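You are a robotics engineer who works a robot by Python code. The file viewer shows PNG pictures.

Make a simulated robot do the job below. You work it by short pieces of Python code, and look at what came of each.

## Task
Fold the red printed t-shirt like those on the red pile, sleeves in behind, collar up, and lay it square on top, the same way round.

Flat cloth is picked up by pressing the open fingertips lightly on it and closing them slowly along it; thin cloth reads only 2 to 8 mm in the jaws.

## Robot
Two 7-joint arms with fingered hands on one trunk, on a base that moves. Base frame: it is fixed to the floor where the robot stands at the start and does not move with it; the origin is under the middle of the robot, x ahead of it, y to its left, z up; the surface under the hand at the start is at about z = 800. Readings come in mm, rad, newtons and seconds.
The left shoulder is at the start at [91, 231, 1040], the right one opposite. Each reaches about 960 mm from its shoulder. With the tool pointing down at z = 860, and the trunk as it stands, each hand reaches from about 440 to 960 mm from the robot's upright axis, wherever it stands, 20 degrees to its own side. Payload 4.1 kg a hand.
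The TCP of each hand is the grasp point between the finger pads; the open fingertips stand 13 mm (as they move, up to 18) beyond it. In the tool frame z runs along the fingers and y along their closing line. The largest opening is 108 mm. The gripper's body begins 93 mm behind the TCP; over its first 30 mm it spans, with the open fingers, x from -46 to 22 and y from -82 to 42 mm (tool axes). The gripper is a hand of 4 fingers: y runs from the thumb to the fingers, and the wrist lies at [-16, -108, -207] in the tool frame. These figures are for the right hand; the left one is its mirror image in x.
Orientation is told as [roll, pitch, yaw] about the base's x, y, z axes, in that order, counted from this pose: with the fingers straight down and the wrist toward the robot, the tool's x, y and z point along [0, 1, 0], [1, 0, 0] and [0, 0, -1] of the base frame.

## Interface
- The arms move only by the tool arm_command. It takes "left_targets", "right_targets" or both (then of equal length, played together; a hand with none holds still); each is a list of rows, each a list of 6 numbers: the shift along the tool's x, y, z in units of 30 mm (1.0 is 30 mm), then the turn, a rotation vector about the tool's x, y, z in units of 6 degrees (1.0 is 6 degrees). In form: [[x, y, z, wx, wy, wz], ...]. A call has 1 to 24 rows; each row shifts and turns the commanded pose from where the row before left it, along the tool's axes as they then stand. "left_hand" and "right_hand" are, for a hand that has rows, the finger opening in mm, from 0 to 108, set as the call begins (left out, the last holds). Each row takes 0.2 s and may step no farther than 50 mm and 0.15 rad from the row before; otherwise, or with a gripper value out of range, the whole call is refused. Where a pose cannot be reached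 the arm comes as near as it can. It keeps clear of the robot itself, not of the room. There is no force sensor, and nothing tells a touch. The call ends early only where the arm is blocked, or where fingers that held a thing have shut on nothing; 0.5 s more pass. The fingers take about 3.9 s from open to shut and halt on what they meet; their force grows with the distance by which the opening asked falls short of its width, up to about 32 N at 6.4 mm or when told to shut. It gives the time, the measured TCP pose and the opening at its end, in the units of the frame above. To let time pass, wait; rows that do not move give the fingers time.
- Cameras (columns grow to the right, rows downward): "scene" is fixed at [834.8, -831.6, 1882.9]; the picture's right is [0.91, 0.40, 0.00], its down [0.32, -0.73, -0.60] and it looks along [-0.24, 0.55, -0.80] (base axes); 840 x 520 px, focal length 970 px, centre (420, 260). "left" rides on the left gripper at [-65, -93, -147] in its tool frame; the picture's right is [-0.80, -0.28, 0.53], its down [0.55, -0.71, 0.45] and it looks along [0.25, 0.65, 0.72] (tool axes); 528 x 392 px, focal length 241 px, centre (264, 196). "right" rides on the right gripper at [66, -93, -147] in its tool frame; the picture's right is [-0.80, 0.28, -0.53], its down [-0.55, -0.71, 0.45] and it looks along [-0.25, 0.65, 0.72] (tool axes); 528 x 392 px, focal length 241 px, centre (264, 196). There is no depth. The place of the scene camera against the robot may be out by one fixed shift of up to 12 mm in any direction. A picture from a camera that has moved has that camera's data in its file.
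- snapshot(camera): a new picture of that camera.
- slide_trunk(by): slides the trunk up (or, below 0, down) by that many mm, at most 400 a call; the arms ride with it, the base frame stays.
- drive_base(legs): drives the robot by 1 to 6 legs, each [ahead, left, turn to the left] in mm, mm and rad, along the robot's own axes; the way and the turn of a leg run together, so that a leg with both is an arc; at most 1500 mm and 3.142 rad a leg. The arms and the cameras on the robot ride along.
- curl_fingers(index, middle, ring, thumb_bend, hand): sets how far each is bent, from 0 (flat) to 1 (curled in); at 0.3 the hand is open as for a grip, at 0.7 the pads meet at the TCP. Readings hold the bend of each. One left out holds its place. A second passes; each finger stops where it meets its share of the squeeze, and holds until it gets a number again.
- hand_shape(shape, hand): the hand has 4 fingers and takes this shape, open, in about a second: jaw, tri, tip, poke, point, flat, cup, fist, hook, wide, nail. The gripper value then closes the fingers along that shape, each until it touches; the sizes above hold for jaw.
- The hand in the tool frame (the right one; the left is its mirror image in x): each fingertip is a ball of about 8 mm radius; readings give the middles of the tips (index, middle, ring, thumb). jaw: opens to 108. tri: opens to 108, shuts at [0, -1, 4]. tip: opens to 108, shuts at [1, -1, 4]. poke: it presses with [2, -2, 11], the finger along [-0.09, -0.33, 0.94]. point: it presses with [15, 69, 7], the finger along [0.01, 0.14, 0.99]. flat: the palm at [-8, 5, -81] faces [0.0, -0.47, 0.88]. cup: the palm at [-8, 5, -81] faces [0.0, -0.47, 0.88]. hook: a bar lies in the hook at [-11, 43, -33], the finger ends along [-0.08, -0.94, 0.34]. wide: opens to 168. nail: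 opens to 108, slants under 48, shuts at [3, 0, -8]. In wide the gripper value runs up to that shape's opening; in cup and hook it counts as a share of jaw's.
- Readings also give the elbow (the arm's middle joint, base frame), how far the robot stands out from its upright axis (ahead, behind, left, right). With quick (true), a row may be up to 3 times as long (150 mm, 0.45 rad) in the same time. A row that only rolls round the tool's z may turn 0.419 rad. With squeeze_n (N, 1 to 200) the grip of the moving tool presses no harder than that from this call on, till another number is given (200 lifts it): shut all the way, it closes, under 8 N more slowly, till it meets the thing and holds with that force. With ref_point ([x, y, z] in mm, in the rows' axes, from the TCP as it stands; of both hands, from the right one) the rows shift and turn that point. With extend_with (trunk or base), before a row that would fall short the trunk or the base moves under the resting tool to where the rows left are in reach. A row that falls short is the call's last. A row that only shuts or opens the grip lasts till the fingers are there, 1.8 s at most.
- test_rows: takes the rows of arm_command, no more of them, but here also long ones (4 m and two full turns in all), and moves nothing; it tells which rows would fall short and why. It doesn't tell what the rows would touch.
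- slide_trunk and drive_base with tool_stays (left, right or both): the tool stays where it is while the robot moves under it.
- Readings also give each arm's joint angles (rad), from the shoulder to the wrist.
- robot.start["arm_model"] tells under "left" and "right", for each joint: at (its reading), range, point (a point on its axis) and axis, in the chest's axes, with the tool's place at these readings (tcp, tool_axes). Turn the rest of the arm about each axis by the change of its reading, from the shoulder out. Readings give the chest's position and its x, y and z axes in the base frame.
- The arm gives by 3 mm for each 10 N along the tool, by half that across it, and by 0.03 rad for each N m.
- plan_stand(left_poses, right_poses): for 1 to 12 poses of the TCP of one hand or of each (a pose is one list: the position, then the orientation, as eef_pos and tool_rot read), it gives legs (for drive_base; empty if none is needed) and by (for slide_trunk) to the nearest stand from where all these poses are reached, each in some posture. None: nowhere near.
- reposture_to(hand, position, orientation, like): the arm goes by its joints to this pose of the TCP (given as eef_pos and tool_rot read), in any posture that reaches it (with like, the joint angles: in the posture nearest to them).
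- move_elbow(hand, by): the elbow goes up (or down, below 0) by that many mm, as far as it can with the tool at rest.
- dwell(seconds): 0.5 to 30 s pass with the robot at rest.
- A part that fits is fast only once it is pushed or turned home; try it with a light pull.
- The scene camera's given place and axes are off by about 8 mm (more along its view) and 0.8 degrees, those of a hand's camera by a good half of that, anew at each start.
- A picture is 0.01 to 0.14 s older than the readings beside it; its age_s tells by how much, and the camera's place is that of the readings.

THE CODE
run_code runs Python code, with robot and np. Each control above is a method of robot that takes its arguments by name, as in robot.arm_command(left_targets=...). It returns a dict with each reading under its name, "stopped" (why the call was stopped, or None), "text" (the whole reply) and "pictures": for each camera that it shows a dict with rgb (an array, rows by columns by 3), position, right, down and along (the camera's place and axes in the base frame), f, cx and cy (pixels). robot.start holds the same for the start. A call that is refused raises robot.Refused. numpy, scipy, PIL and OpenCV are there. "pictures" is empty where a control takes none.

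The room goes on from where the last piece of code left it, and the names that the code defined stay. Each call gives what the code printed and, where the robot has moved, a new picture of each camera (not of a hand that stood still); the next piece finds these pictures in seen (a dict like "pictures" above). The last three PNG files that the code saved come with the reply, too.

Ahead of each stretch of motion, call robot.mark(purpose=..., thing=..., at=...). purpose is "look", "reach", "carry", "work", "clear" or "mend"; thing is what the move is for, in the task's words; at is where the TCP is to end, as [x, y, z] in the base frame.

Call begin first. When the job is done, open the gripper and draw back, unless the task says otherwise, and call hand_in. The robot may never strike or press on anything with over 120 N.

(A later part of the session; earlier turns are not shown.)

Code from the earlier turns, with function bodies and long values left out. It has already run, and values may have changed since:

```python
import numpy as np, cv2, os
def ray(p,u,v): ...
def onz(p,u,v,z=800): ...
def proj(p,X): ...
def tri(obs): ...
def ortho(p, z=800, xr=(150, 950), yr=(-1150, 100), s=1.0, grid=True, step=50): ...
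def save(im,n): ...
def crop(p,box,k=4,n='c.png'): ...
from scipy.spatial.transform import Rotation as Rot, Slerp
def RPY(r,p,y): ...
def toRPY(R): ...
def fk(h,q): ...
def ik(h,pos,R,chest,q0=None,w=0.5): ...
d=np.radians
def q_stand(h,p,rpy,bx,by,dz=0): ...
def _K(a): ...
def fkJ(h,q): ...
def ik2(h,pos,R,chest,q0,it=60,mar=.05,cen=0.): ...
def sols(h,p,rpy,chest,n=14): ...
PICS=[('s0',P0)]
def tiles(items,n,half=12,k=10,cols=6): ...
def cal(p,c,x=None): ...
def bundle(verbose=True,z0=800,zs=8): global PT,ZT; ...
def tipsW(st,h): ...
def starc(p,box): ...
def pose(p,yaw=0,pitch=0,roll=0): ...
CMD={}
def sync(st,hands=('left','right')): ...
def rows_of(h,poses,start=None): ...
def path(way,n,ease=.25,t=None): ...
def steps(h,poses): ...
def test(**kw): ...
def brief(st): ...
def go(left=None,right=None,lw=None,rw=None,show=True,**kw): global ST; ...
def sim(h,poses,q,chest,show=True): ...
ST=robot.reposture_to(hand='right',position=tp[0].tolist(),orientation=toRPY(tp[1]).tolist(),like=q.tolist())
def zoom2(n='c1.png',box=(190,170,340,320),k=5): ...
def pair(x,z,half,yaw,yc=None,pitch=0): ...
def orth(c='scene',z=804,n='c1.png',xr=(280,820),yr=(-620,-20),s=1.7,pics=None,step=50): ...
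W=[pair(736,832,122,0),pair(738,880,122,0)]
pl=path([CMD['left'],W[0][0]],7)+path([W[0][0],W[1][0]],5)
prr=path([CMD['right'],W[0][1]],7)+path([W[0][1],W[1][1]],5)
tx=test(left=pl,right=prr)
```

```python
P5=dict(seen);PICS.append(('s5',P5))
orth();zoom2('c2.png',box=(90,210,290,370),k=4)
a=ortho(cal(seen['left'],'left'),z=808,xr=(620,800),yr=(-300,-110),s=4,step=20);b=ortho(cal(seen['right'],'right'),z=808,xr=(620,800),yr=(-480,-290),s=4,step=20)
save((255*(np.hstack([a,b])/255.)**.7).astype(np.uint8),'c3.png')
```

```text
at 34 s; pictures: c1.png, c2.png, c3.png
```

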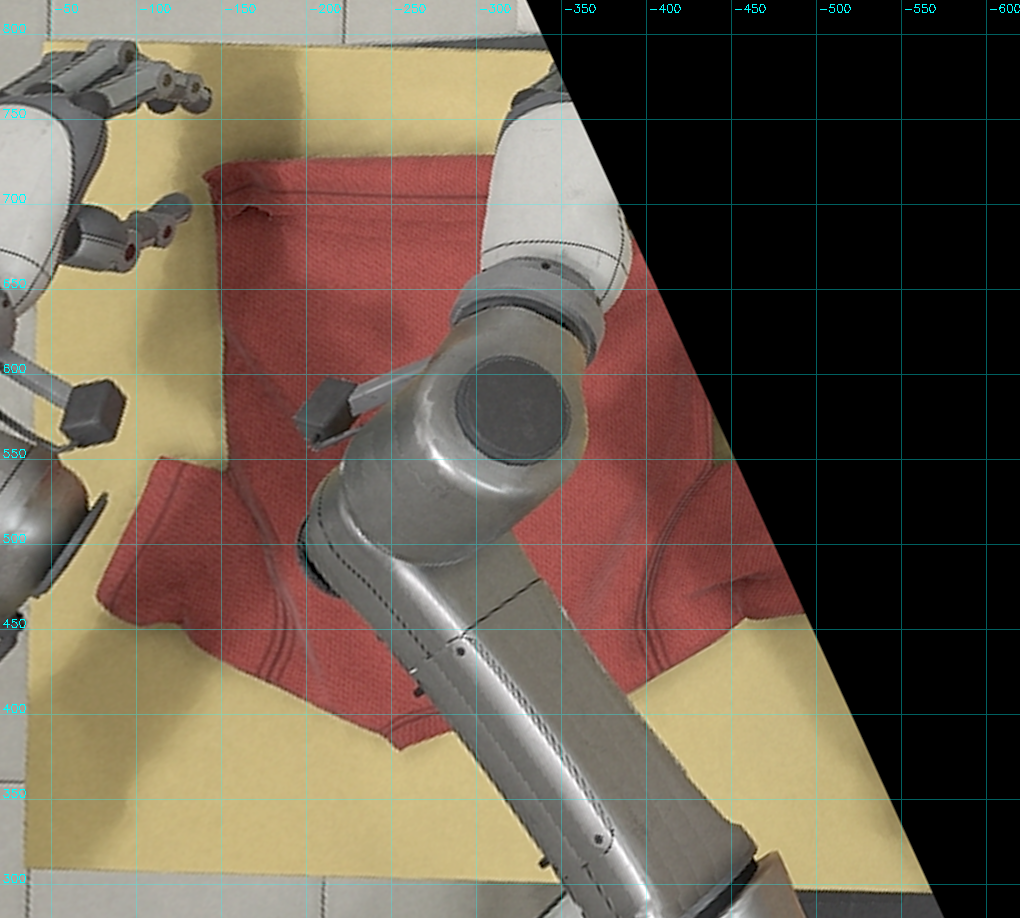

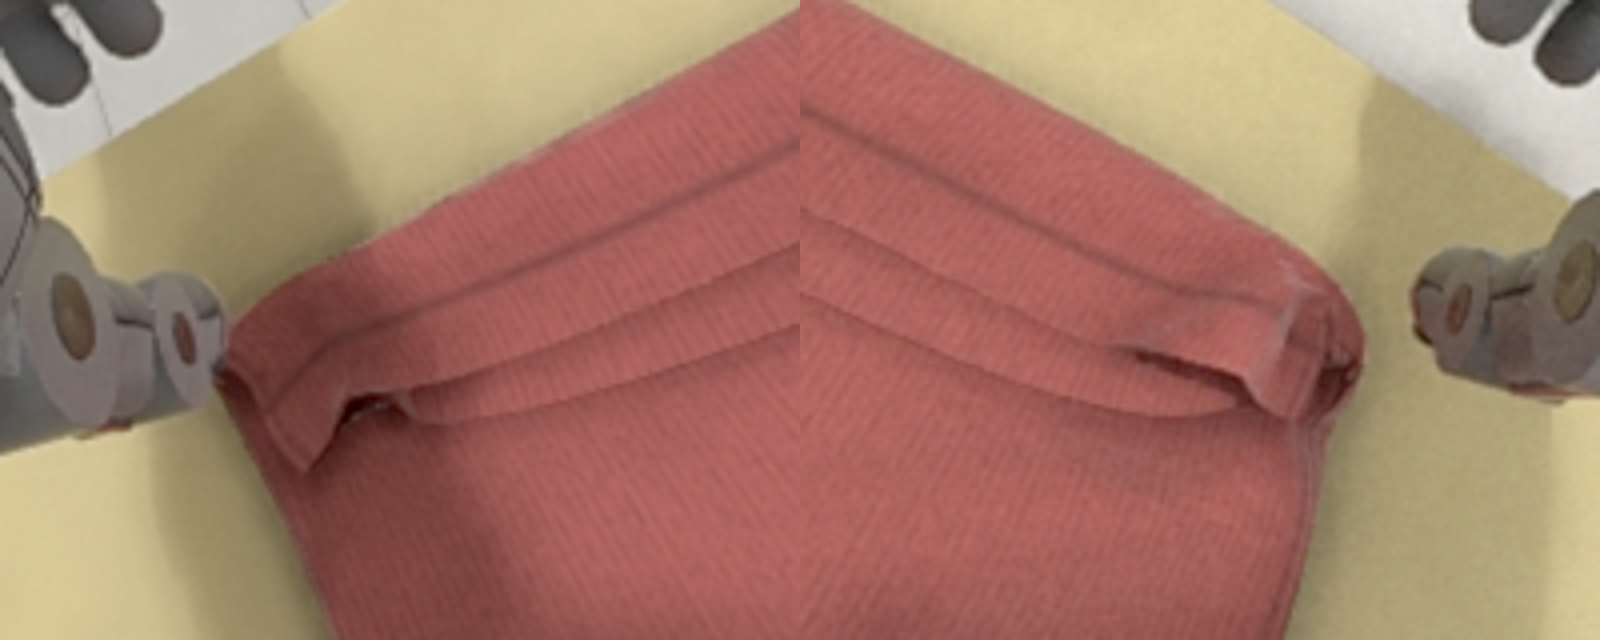

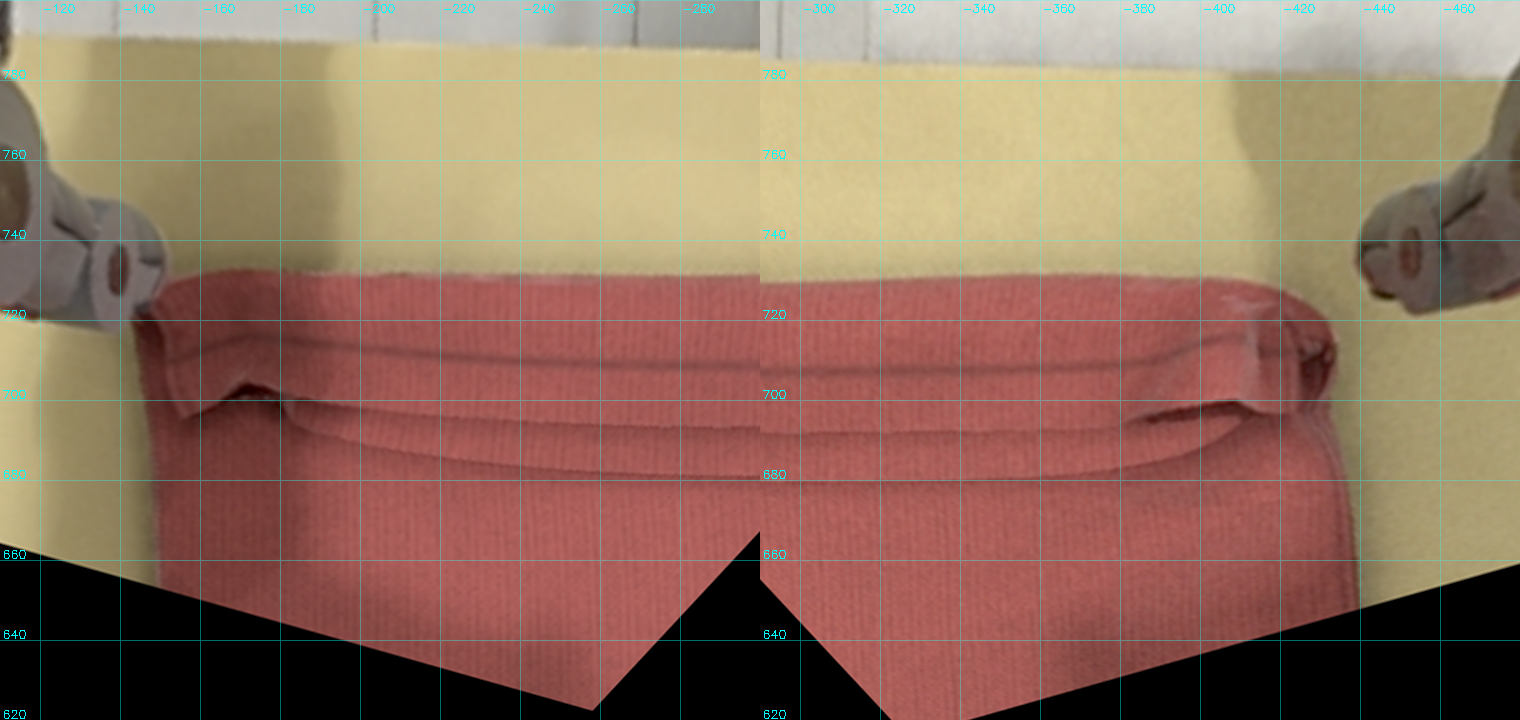

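```python
def spread_pose(xt,y,w,zt,zf):
    s=w+16;a=np.arcsin((zf-zt+1.2)/s)
    R=RPY(0,-a,0);th=np.array([0,-s/2,2.8])
    return (np.array([xt,y,zt+8])-R@th,R)
sl=spread_pose(660,-188,28,801,804.5);sr=spread_pose(660,-398,28,801,804.5)
up=lambda P,dz:(P[0]+[0,0,dz],P[1])
pl=path([CMD['left'],up(sl,25),sl],9);prr=path([CMD['right'],up(sr,25),sr],9)
print(sl[0],np.degrees(toRPY(sl[1])));tx=test(left=pl,right=prr);print(tx)
if tx.startswith('every'):
    robot.mark(purpose="mend",thing="folded-back hem of the red printed t-shirt",at=sr[0].round().tolist())
    go(pl,prr,28,28);print(tipsW(ST,'left').round(1),tipsW(ST,'right').round(1))
```

```text
[ 681.57503764 -188.          814.13398   ] [ 0.         -6.13192993  0.        ]
every row is in reach
left fingertips at the last pose, as now bent (base frame): [[710.0, -195.0, 814.0], [710.0, -177.0, 814.0], [709.0, -160.0, 818.0], [651.0, -185.0, 809.0]]
right fingertips at the last pose, as now bent (base frame): [[710.0, -388.0, 814.0], [711.0, -405.0, 814.0], [711.0, -423.0, 818.0], [654.0, -399.0, 809.0]]
t 36.5 stopped None trunk [-165.0, -306.8, 1013.9]
left [ 678.5 -187.   816.1] err [-3.1  1.   2. ] rpy [ 0.  -6.3  0.3] w 27.4 tipz [806.5 806.5 810.8 802.3] q [ 1.36  0.67 -1.27  1.36  0.82 -1.1   1.15]
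right [ 679.6 -396.6  816.5] err [-2.   1.4  2.4] rpy [ 0.1 -6.2  0.1] w 27.4 tipz [806.2 806.2 811.3 803.5] q [ 1.49  0.65 -1.48  1.34  0.92 -1.01  1.26]
[[ 701.1 -194.5  814.5]
 [ 699.7 -177.   814.5]
 [ 700.1 -160.3  818.8]
 [ 656.4 -185.6  810.3]] [[ 700.7 -387.4  814.2]
 [ 701.3 -405.5  814.2]
 [ 701.8 -423.8  819.3]
 [ 658.2 -398.3  811.5]]
at 36 s; pictures: scene, right, left
```

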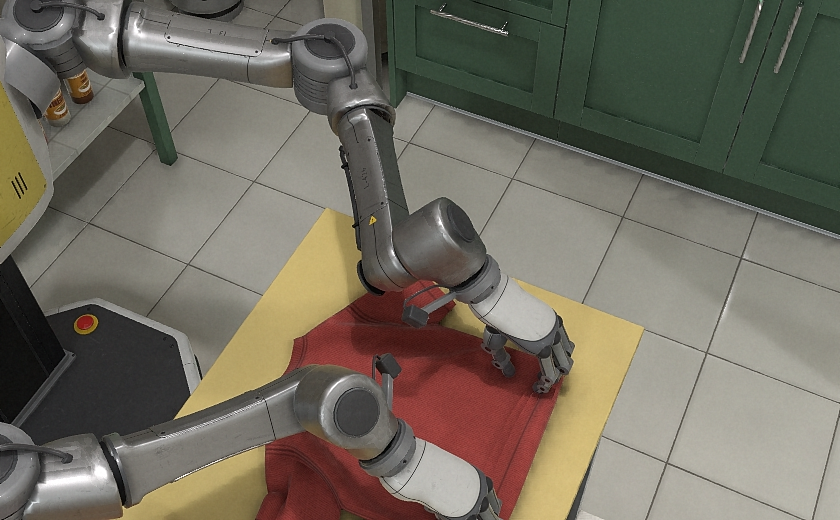

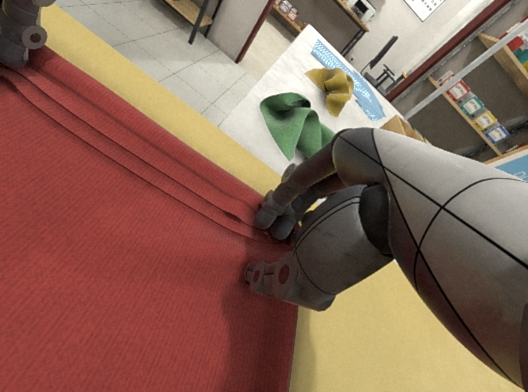

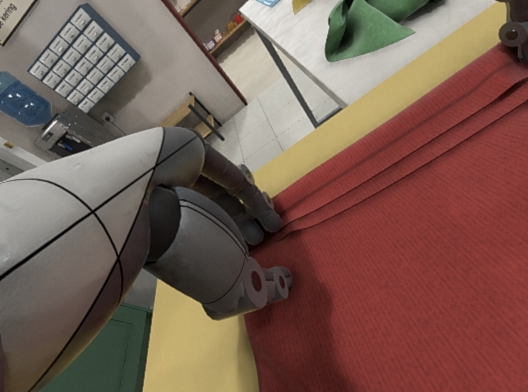

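```python
ws=[min(108,28+5.54*(i+1)) for i in range(15)]
zf=lambda w:np.interp(w,[28,80,108],[804.5,804.5,803.5])
pl=[spread_pose(660,-188,w,801,zf(w)) for w in ws];prr=[spread_pose(660,-398,w,801,zf(w)) for w in ws]
robot.mark(purpose="mend",thing="folded-back hem of the red printed t-shirt",at=prr[-1][0].round().tolist())
go(pl,prr,108,108);print(tipsW(ST,'left').round(1),tipsW(ST,'right').round(1))
```

```text
t 40.6 stopped None trunk [-164.0, -307.0, 1014.0]
left [ 720.6 -187.5  814.2] err [-1.3  0.5  0.6] rpy [ 0.1 -1.6  0.1] w 108.0 tipz [803.9 802.4 806.6 802.5] q [ 1.43  0.52 -1.26  1.01  1.   -1.06  0.91]
right [ 721.1 -396.6  814.4] err [-0.8  1.4  0.8] rpy [ 0. -2.  0.] w 106.6 tipz [804.4 804.5 808.3 802.5] q [ 1.52  0.5  -1.46  0.99  1.12 -0.98  1.  ]
[[ 781.1 -196.   811.9]
 [ 781.8 -177.8  810.4]
 [ 783.  -159.6  814.6]
 [ 659.  -179.4  810.5]] [[ 782.9 -387.4  812.4]
 [ 783.6 -406.2  812.5]
 [ 783.4 -423.8  816.3]
 [ 660.9 -403.5  810.5]]
at 41 s; pictures: scene, right, left
```

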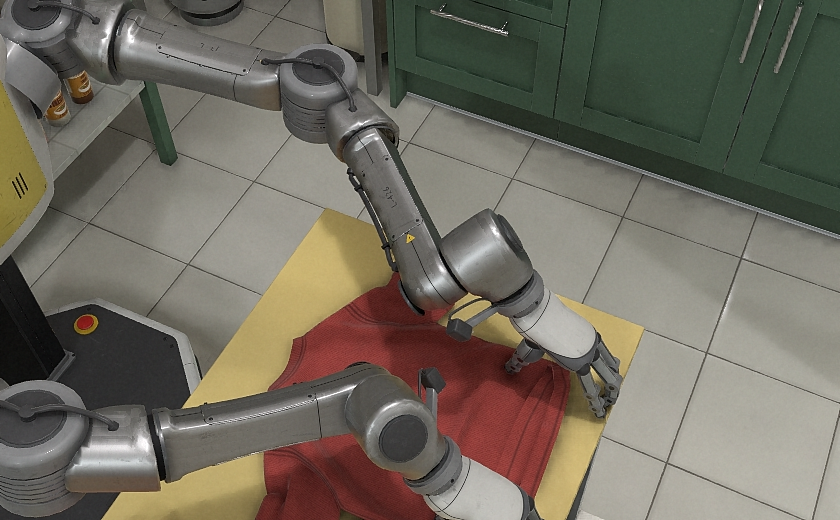

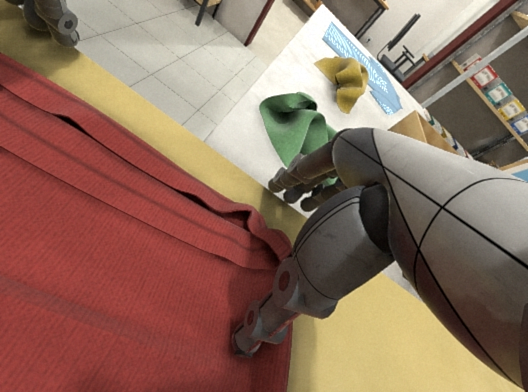

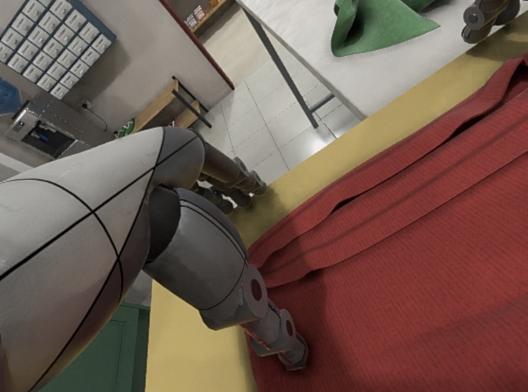

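```python
def hemview(z=808,xr=(620,800)):
    a=ortho(cal(seen['left'],'left'),z=z,xr=xr,yr=(-300,-110),s=4,step=20);b=ortho(cal(seen['right'],'right'),z=z,xr=xr,yr=(-480,-290),s=4,step=20)
    save((255*(np.hstack([a,b])/255.)**.7).astype(np.uint8),'c3.png')
hemview();zoom2('c2.png',box=(110,150,310,330),k=4);crop(seen['scene'],(460,330,640,520),5,'c1.png')
```

```text
at 41 s; pictures: c3.png, c2.png, c1.png
```

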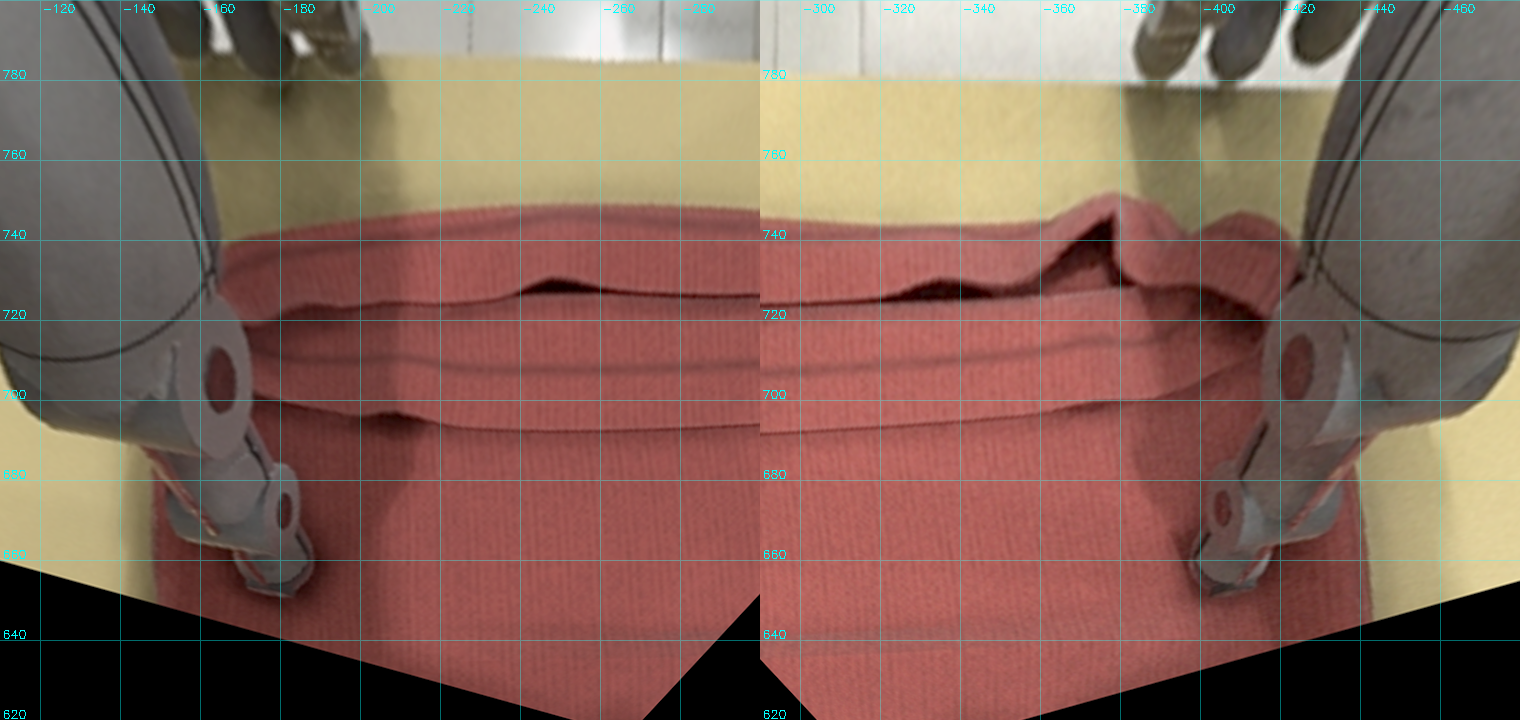

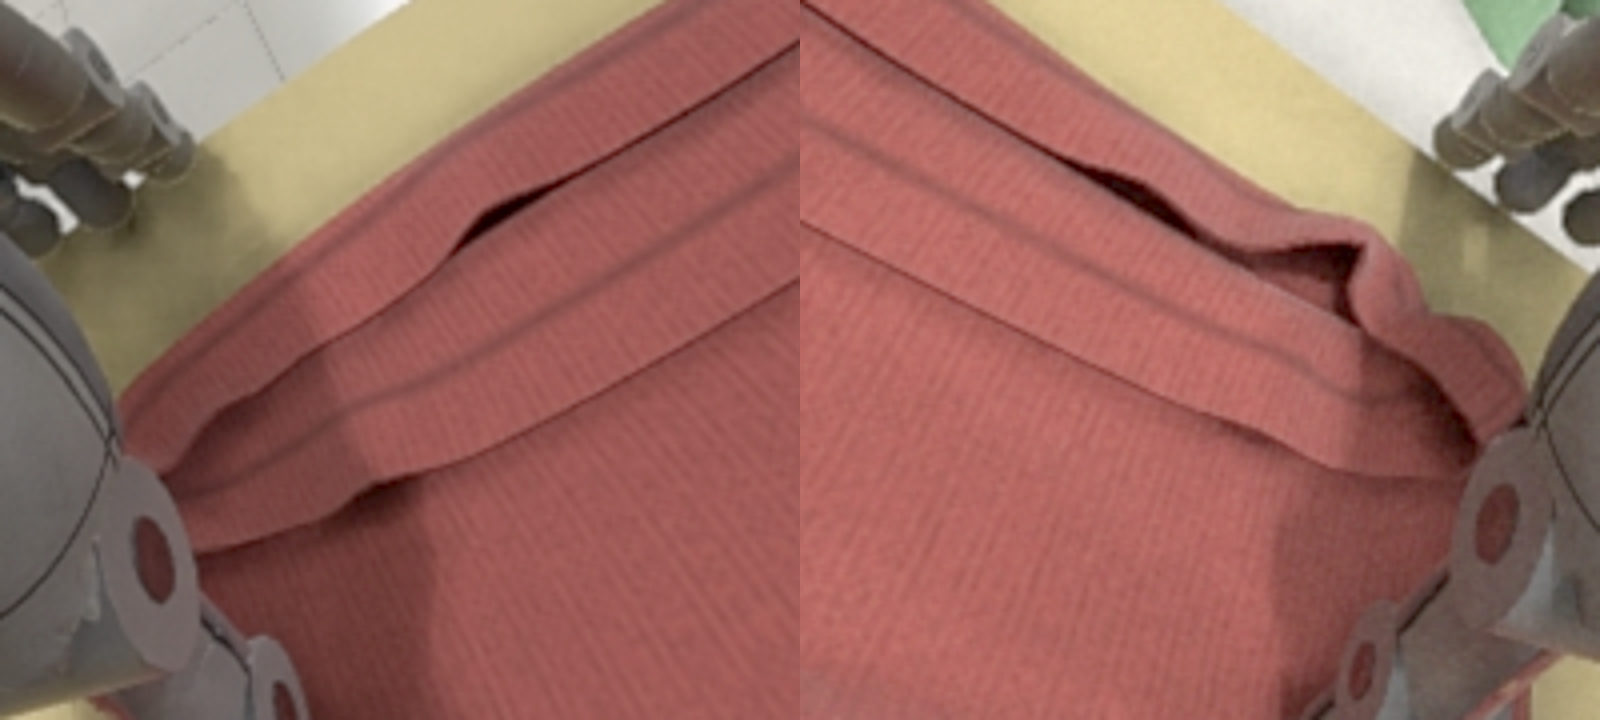

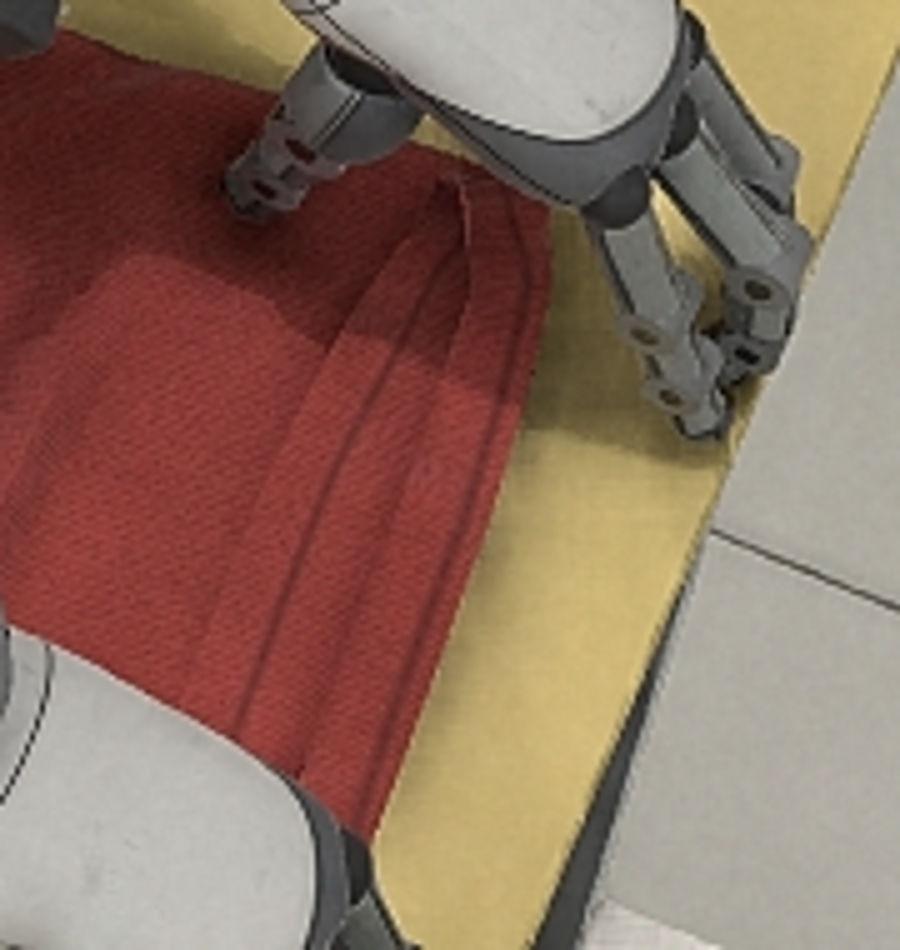

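```python
def spread_pose(pt,yaw,w,zt,zf):
    s=w+16;a=np.arcsin((zf-zt+1.2)/s)
    R=RPY(0,-a,d(yaw));th=np.array([0,-s/2,2.8])
    return (np.array([*pt,zt+8])-R@th,R)
print(onz(cal(seen['scene'],'scene'),550.4,366,808))
sl=spread_pose((645,-174),8,28,801,802.5);sr=spread_pose((645,-414),-8,28,801,802.5)
pl=path([CMD['left'],up(CMD['left'],28),up(sl,45)],14,t=[0,1,4]);prr=path([CMD['right'],up(CMD['right'],28),up(sr,45)],14,t=[0,1,4])
# lift first, then close: the opening starts to change only once the tips are off the cloth
robot.mark(purpose="mend",thing="folded-back hem of the red printed t-shirt",at=up(sr,45)[0].round().tolist())
go(pl[:3],prr[:3],show=False);go(pl[3:],prr[3:],28,28)
```

```text
[ 703.42715408 -156.20393656  808.        ]
t 45.0 stopped None trunk [-164.2, -307.1, 1013.4]
left [ 664.9 -170.3  858.6] err [-1.7  0.7  0.5] rpy [-0.3 -3.4  8.2] w 27.7 tipz [847.4 847.6 851.4 846.4] q [ 1.43  0.7  -1.25  1.4   0.9  -1.27  1.23]
right [ 666.5 -415.9  858.2] err [-0.1  1.1  0.1] rpy [ 0.4 -3.5 -7.7] w 28.4 tipz [847.4 847.5 851.7 846. ] q [ 1.56  0.69 -1.46  1.39  1.01 -1.16  1.33]
at 45 s; pictures: scene, right, left
```

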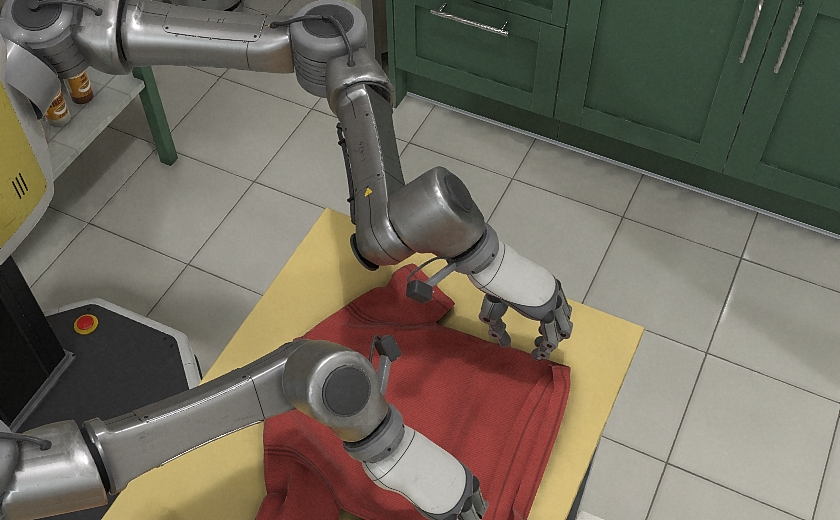

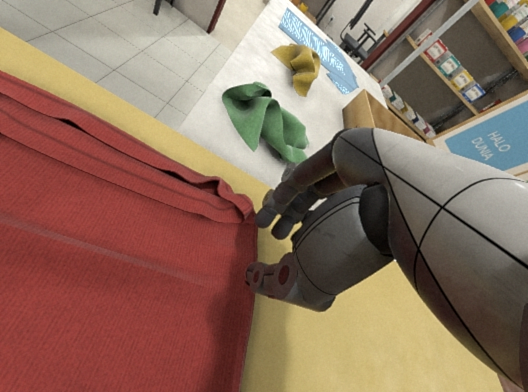

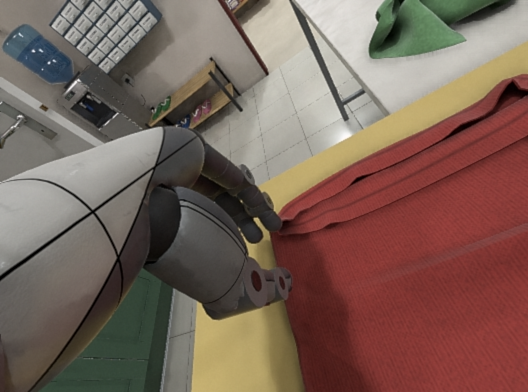

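```python
hemview(z=807);zoom2('c2.png',box=(170,140,300,270),k=6);crop(seen['scene'],(500,330,600,430),8,'c1.png')
```

```text
at 45 s; pictures: c3.png, c2.png, c1.png
```

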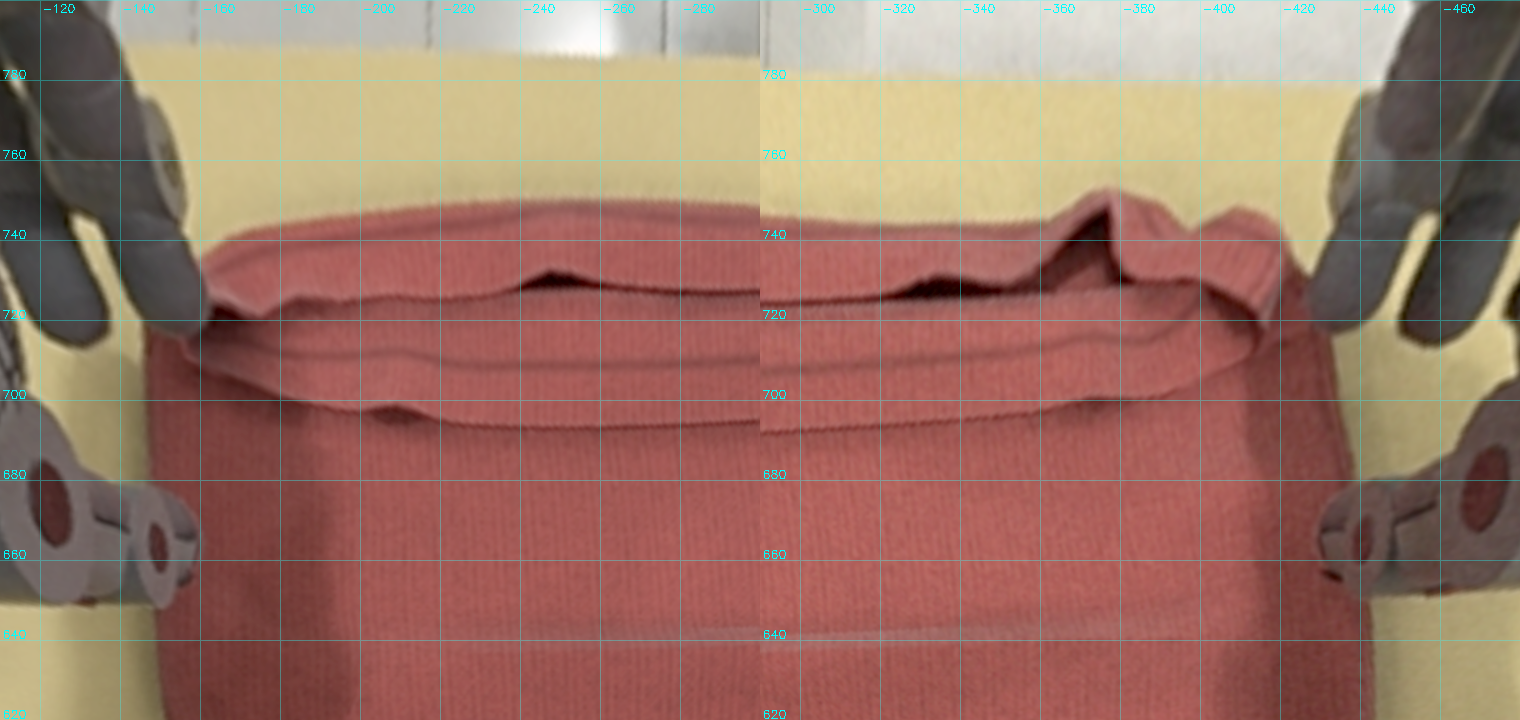

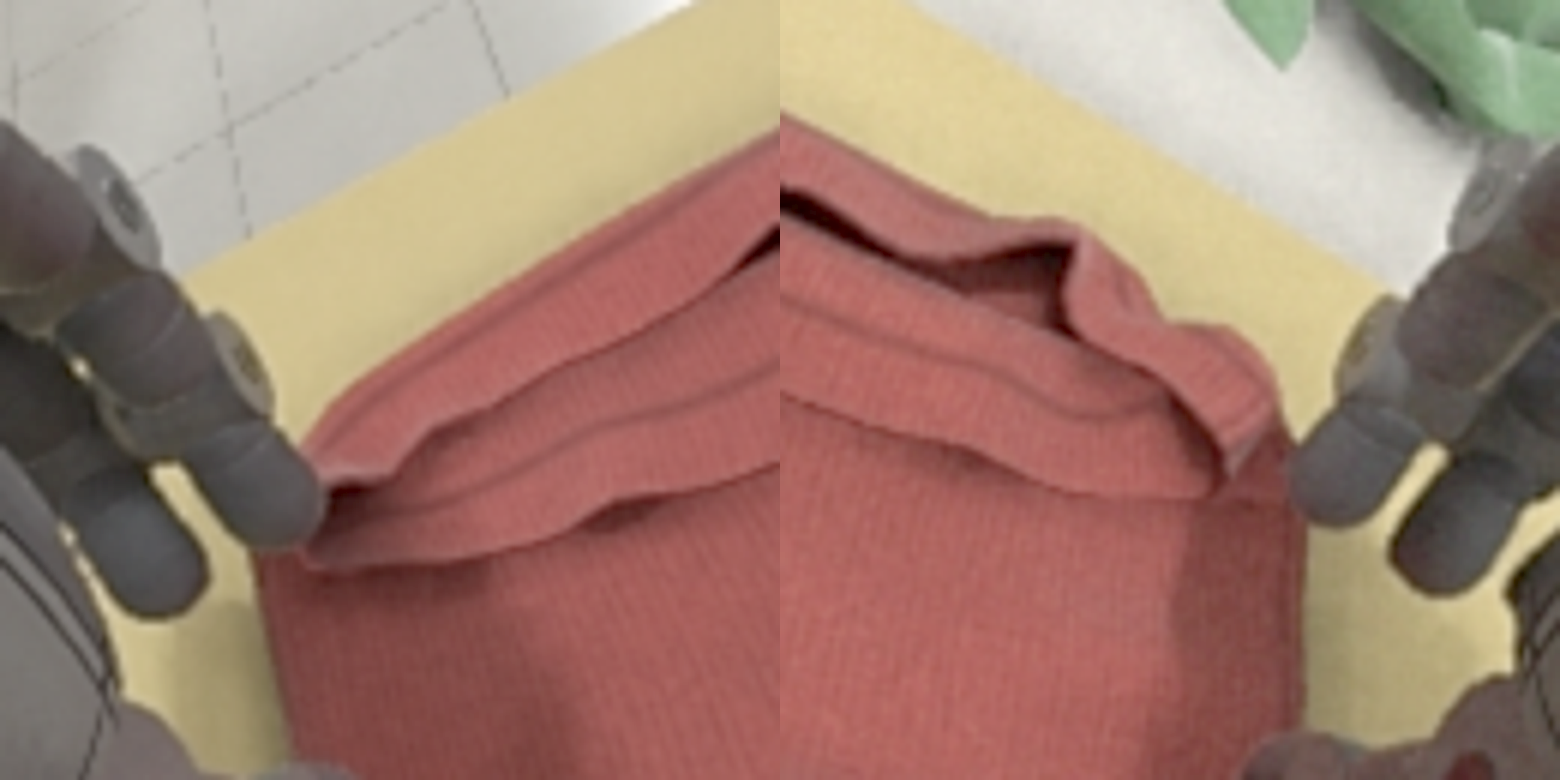

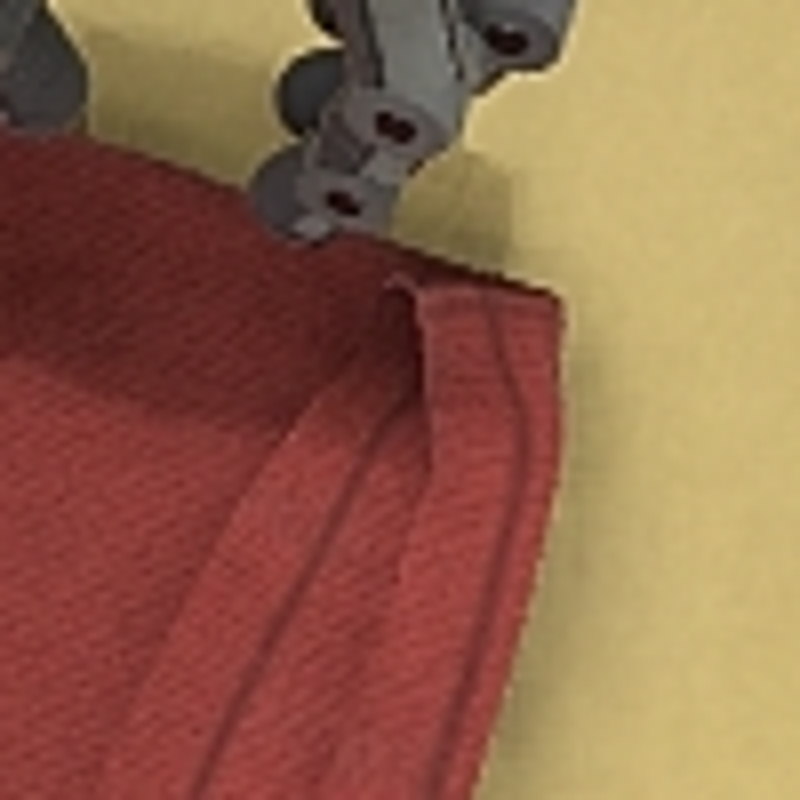

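```python
TL,TR=(651,-172),(651,-400)
sl=spread_pose(TL,6,28,800.7,802);sr=spread_pose(TR,-6,28,800.7,802)
robot.mark(purpose="mend",thing="folded-back hem of the red printed t-shirt",at=spread_pose(TR,-6,108,800.7,801.5)[0].round().tolist())
go(path([CMD['left'],up(sl,12),sl],6),path([CMD['right'],up(sr,12),sr],6))
zf=lambda w:np.interp(w,[28,60,108],[802,802,801])
pl=[spread_pose(TL,6,w,800.7,zf(w)) for w in ws];prr=[spread_pose(TR,-6,w,800.7,zf(w)) for w in ws]
go(pl,prr,108,108);print(tipsW(ST,'left').round(1),tipsW(ST,'right').round(1))
```

```text
t 46.7 stopped None trunk [-165.2, -307.0, 1016.8]
left [ 670.5 -169.   815.1] err [-2.2  0.7  2.4] rpy [-0.2 -3.1  5.9] w 28.1 tipz [803.7 804.  807.8 803. ] q [ 1.36  0.68 -1.26  1.36  0.86 -1.18  1.2 ]
right [ 672.  -400.9  815.2] err [-0.7  1.4  2.5] rpy [ 0.3 -3.2 -5.8] w 28.8 tipz [804.2 804.4 808.2 803.2] q [ 1.51  0.63 -1.49  1.33  0.96 -1.09  1.33]
t 50.5 stopped None trunk [-164.0, -306.9, 1016.5]
left [ 712.  -165.   813.2] err [-0.6  0.5  1. ] rpy [-0.1 -0.6  6. ] w 103.7 tipz [802.6 801.1 804.7 802.8] q [ 1.41  0.56 -1.26  1.06  0.97 -1.12  1.02]
right [ 712.7 -404.6  813.3] err [0.1 1.9 1.1] rpy [ 0.2 -0.8 -5.7] w 107.3 tipz [802.1 802.4 805.1 802.5] q [ 1.52  0.51 -1.47  1.03  1.1  -1.04  1.12]
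[[ 774.2 -166.7  810.6]
 [ 772.5 -148.8  809.1]
 [ 770.8 -131.4  812.7]
 [ 650.1 -164.5  810.8]] [[ 775.1 -401.4  810.1]
 [ 773.3 -420.1  810.4]
 [ 771.1 -438.3  813.1]
 [ 651.8 -405.   810.5]]
at 51 s; pictures: scene, right, left
```

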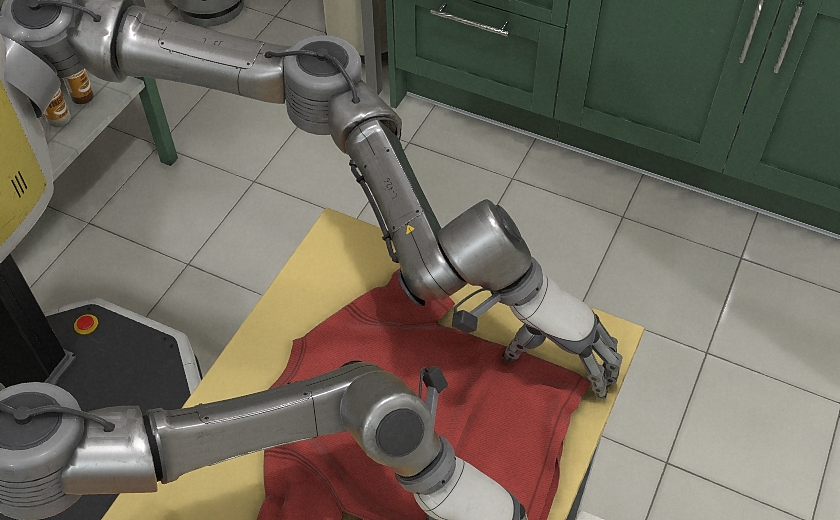

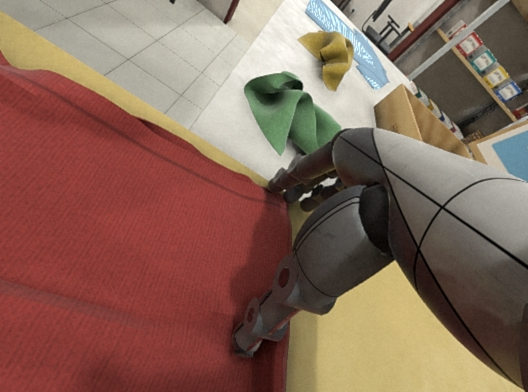

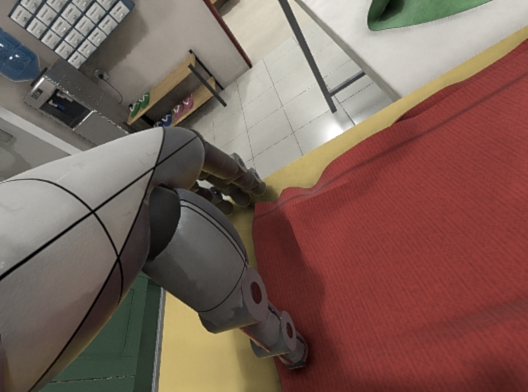

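```python
hemview(z=804);crop(seen['scene'],(480,330,640,520),5,'c2.png');orth()
```

```text
at 51 s; pictures: c3.png, c2.png, c1.png
```

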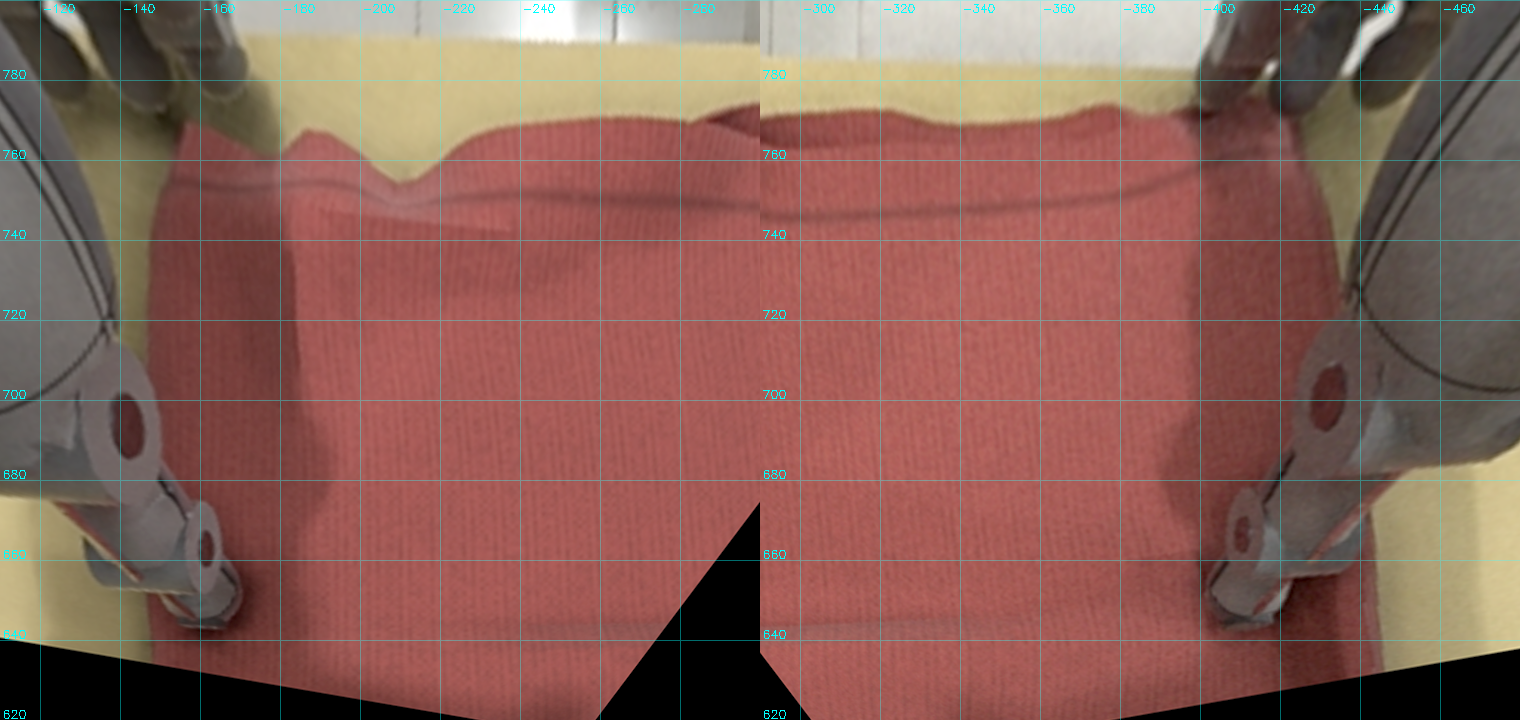

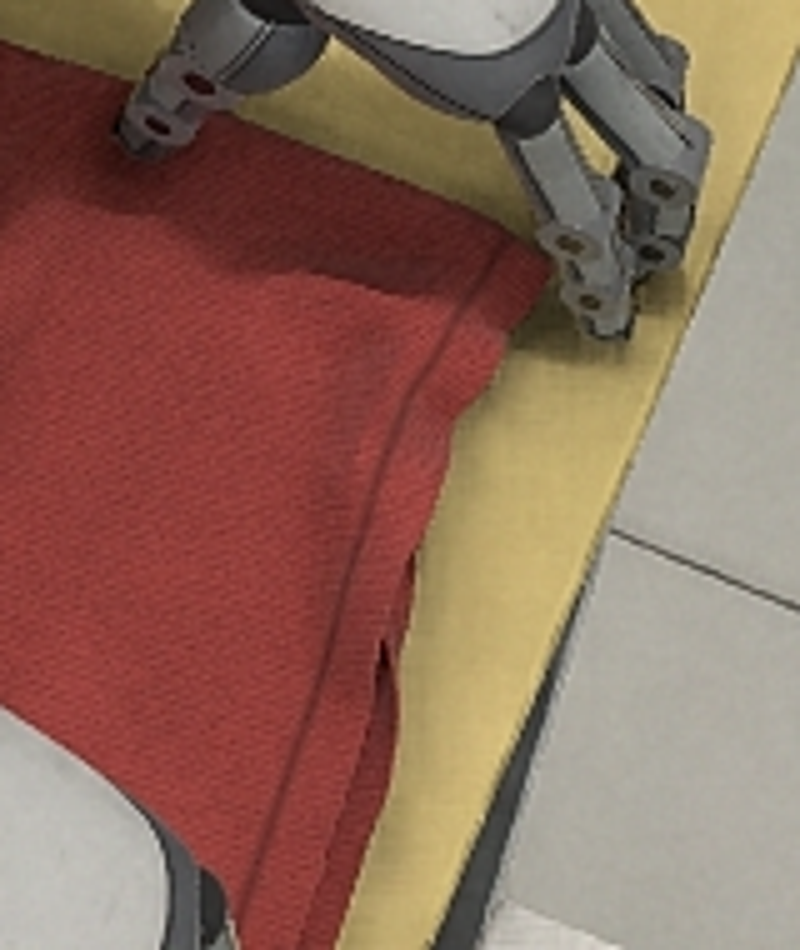

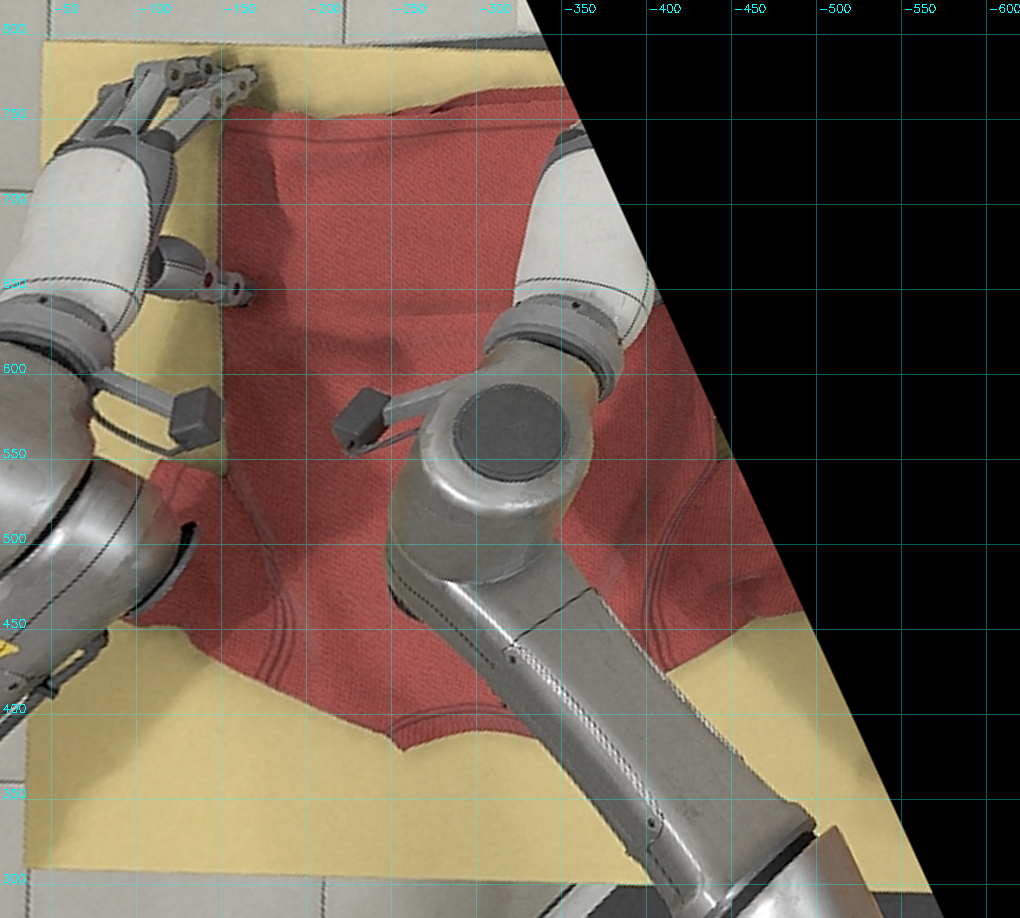

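```python
def pose2(p,yaw=0,roll=0,pitch=0):  # yaw first, then roll about base x
    return (np.array(p,float),Rot.from_euler('x',d(roll)).as_matrix()@RPY(0,d(pitch),d(yaw)))
def arc(p0,p1,h,yaw0,yaw1,roll1,n=20,roll0=0,lead=1.):
    out=[];m=(np.arange(n)+.5)/n;v=np.minimum(1,np.minimum(m,1-m)/.2)**.7;S_=np.cumsum(v)/v.sum()
    p0=np.array(p0,float);p1=np.array(p1,float)
    for s in S_:
        a=(1-np.cos(np.pi*s))/2*.8+.2*s;p=p0+(p1-p0)*a;p[2]+=h*np.sin(np.pi*s)
        out.append(pose2(p,yaw0+(yaw1-yaw0)*s,roll0+(roll1-roll0)*s**lead))
    return out
def shift(P,dv): return [(p+np.array(dv,float),R) for p,R in P]
for DX in (100,125):
    L0=pose2((492,-101,811),-20);R0_=pose2((728,-157,811),0)
    aL=arc(L0[0],(492,-319,832),85,-20,0,30);aR=arc(R0_[0],(730,-247,828),30,0,0,55)
    pl=[up(CMD['left'],70),up(L0,80),L0]+aL[1::2];prr=[up(CMD['right'],70),up(R0_,80),R0_]+aR[1::2]
    pl=pl[:1]+shift(pl[1:],(-DX,0,0));prr=prr[:1]+shift(prr[1:],(-DX,0,0))
    print(DX,test(left=pl,right=prr))
    sim('left',pl,ST['left_joint angles'],ST['chest position']);sim('right',prr,ST['right_joint angles'],ST['chest position'])
```

```text
100 every row is in reach
left fingertips at the last pose, as now bent (base frame): [[453.0, -324.0, 827.0], [453.0, -307.0, 835.0], [453.0, -294.0, 846.0], [330.0, -311.0, 835.0]]
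right fingertips at the last pose, as now bent (base frame): [[691.0, -237.0, 834.0], [692.0, -248.0, 819.0], [692.0, -261.0, 806.0], [569.0, -248.0, 822.0]]
left 0.81j6 0.11j4 0.12j4 0.11j4 0.10j4 0.11j4 0.14j4 0.19j4 0.26j4 0.34j4 0.41j4 0.47j4 0.48j6 [ 2.04  0.39 -1.89  2.02  1.33 -1.52  1.85]
right 0.87j6 0.53j2 0.50j2 0.53j2 0.60j2 0.68j2 0.76j2 0.82j2 0.87j2 0.90j2 0.91j2 0.91j2 0.89j2 [ 1.04  0.49 -0.88  1.43  0.91 -0.67  1.39]
125 every row is in reach
left fingertips at the last pose, as now bent (base frame): [[428.0, -324.0, 827.0], [428.0, -307.0, 835.0], [428.0, -294.0, 846.0], [305.0, -311.0, 835.0]]
right fingertips at the last pose, as now bent (base frame): [[666.0, -237.0, 834.0], [667.0, -248.0, 819.0], [667.0, -261.0, 806.0], [544.0, -248.0, 822.0]]
left 0.81j6 0.05j4 0.06j4 0.05j4 0.05j4 0.05j4 0.06j4 0.11j4 0.19j4 0.27j4 0.35j4 0.40j4 0.43j4 [ 2.07  0.38 -1.89  2.09  1.36 -1.52  1.92]
right 0.87j6 0.60j2 0.57j2 0.60j2 0.66j2 0.73j2 0.80j2 0.86j2 0.91j2 0.93j2 0.94j2 0.93j2 0.91j2 [ 0.99  0.51 -0.86  1.54  0.83 -0.71  1.46]
at 51 s; pictures: scene
```

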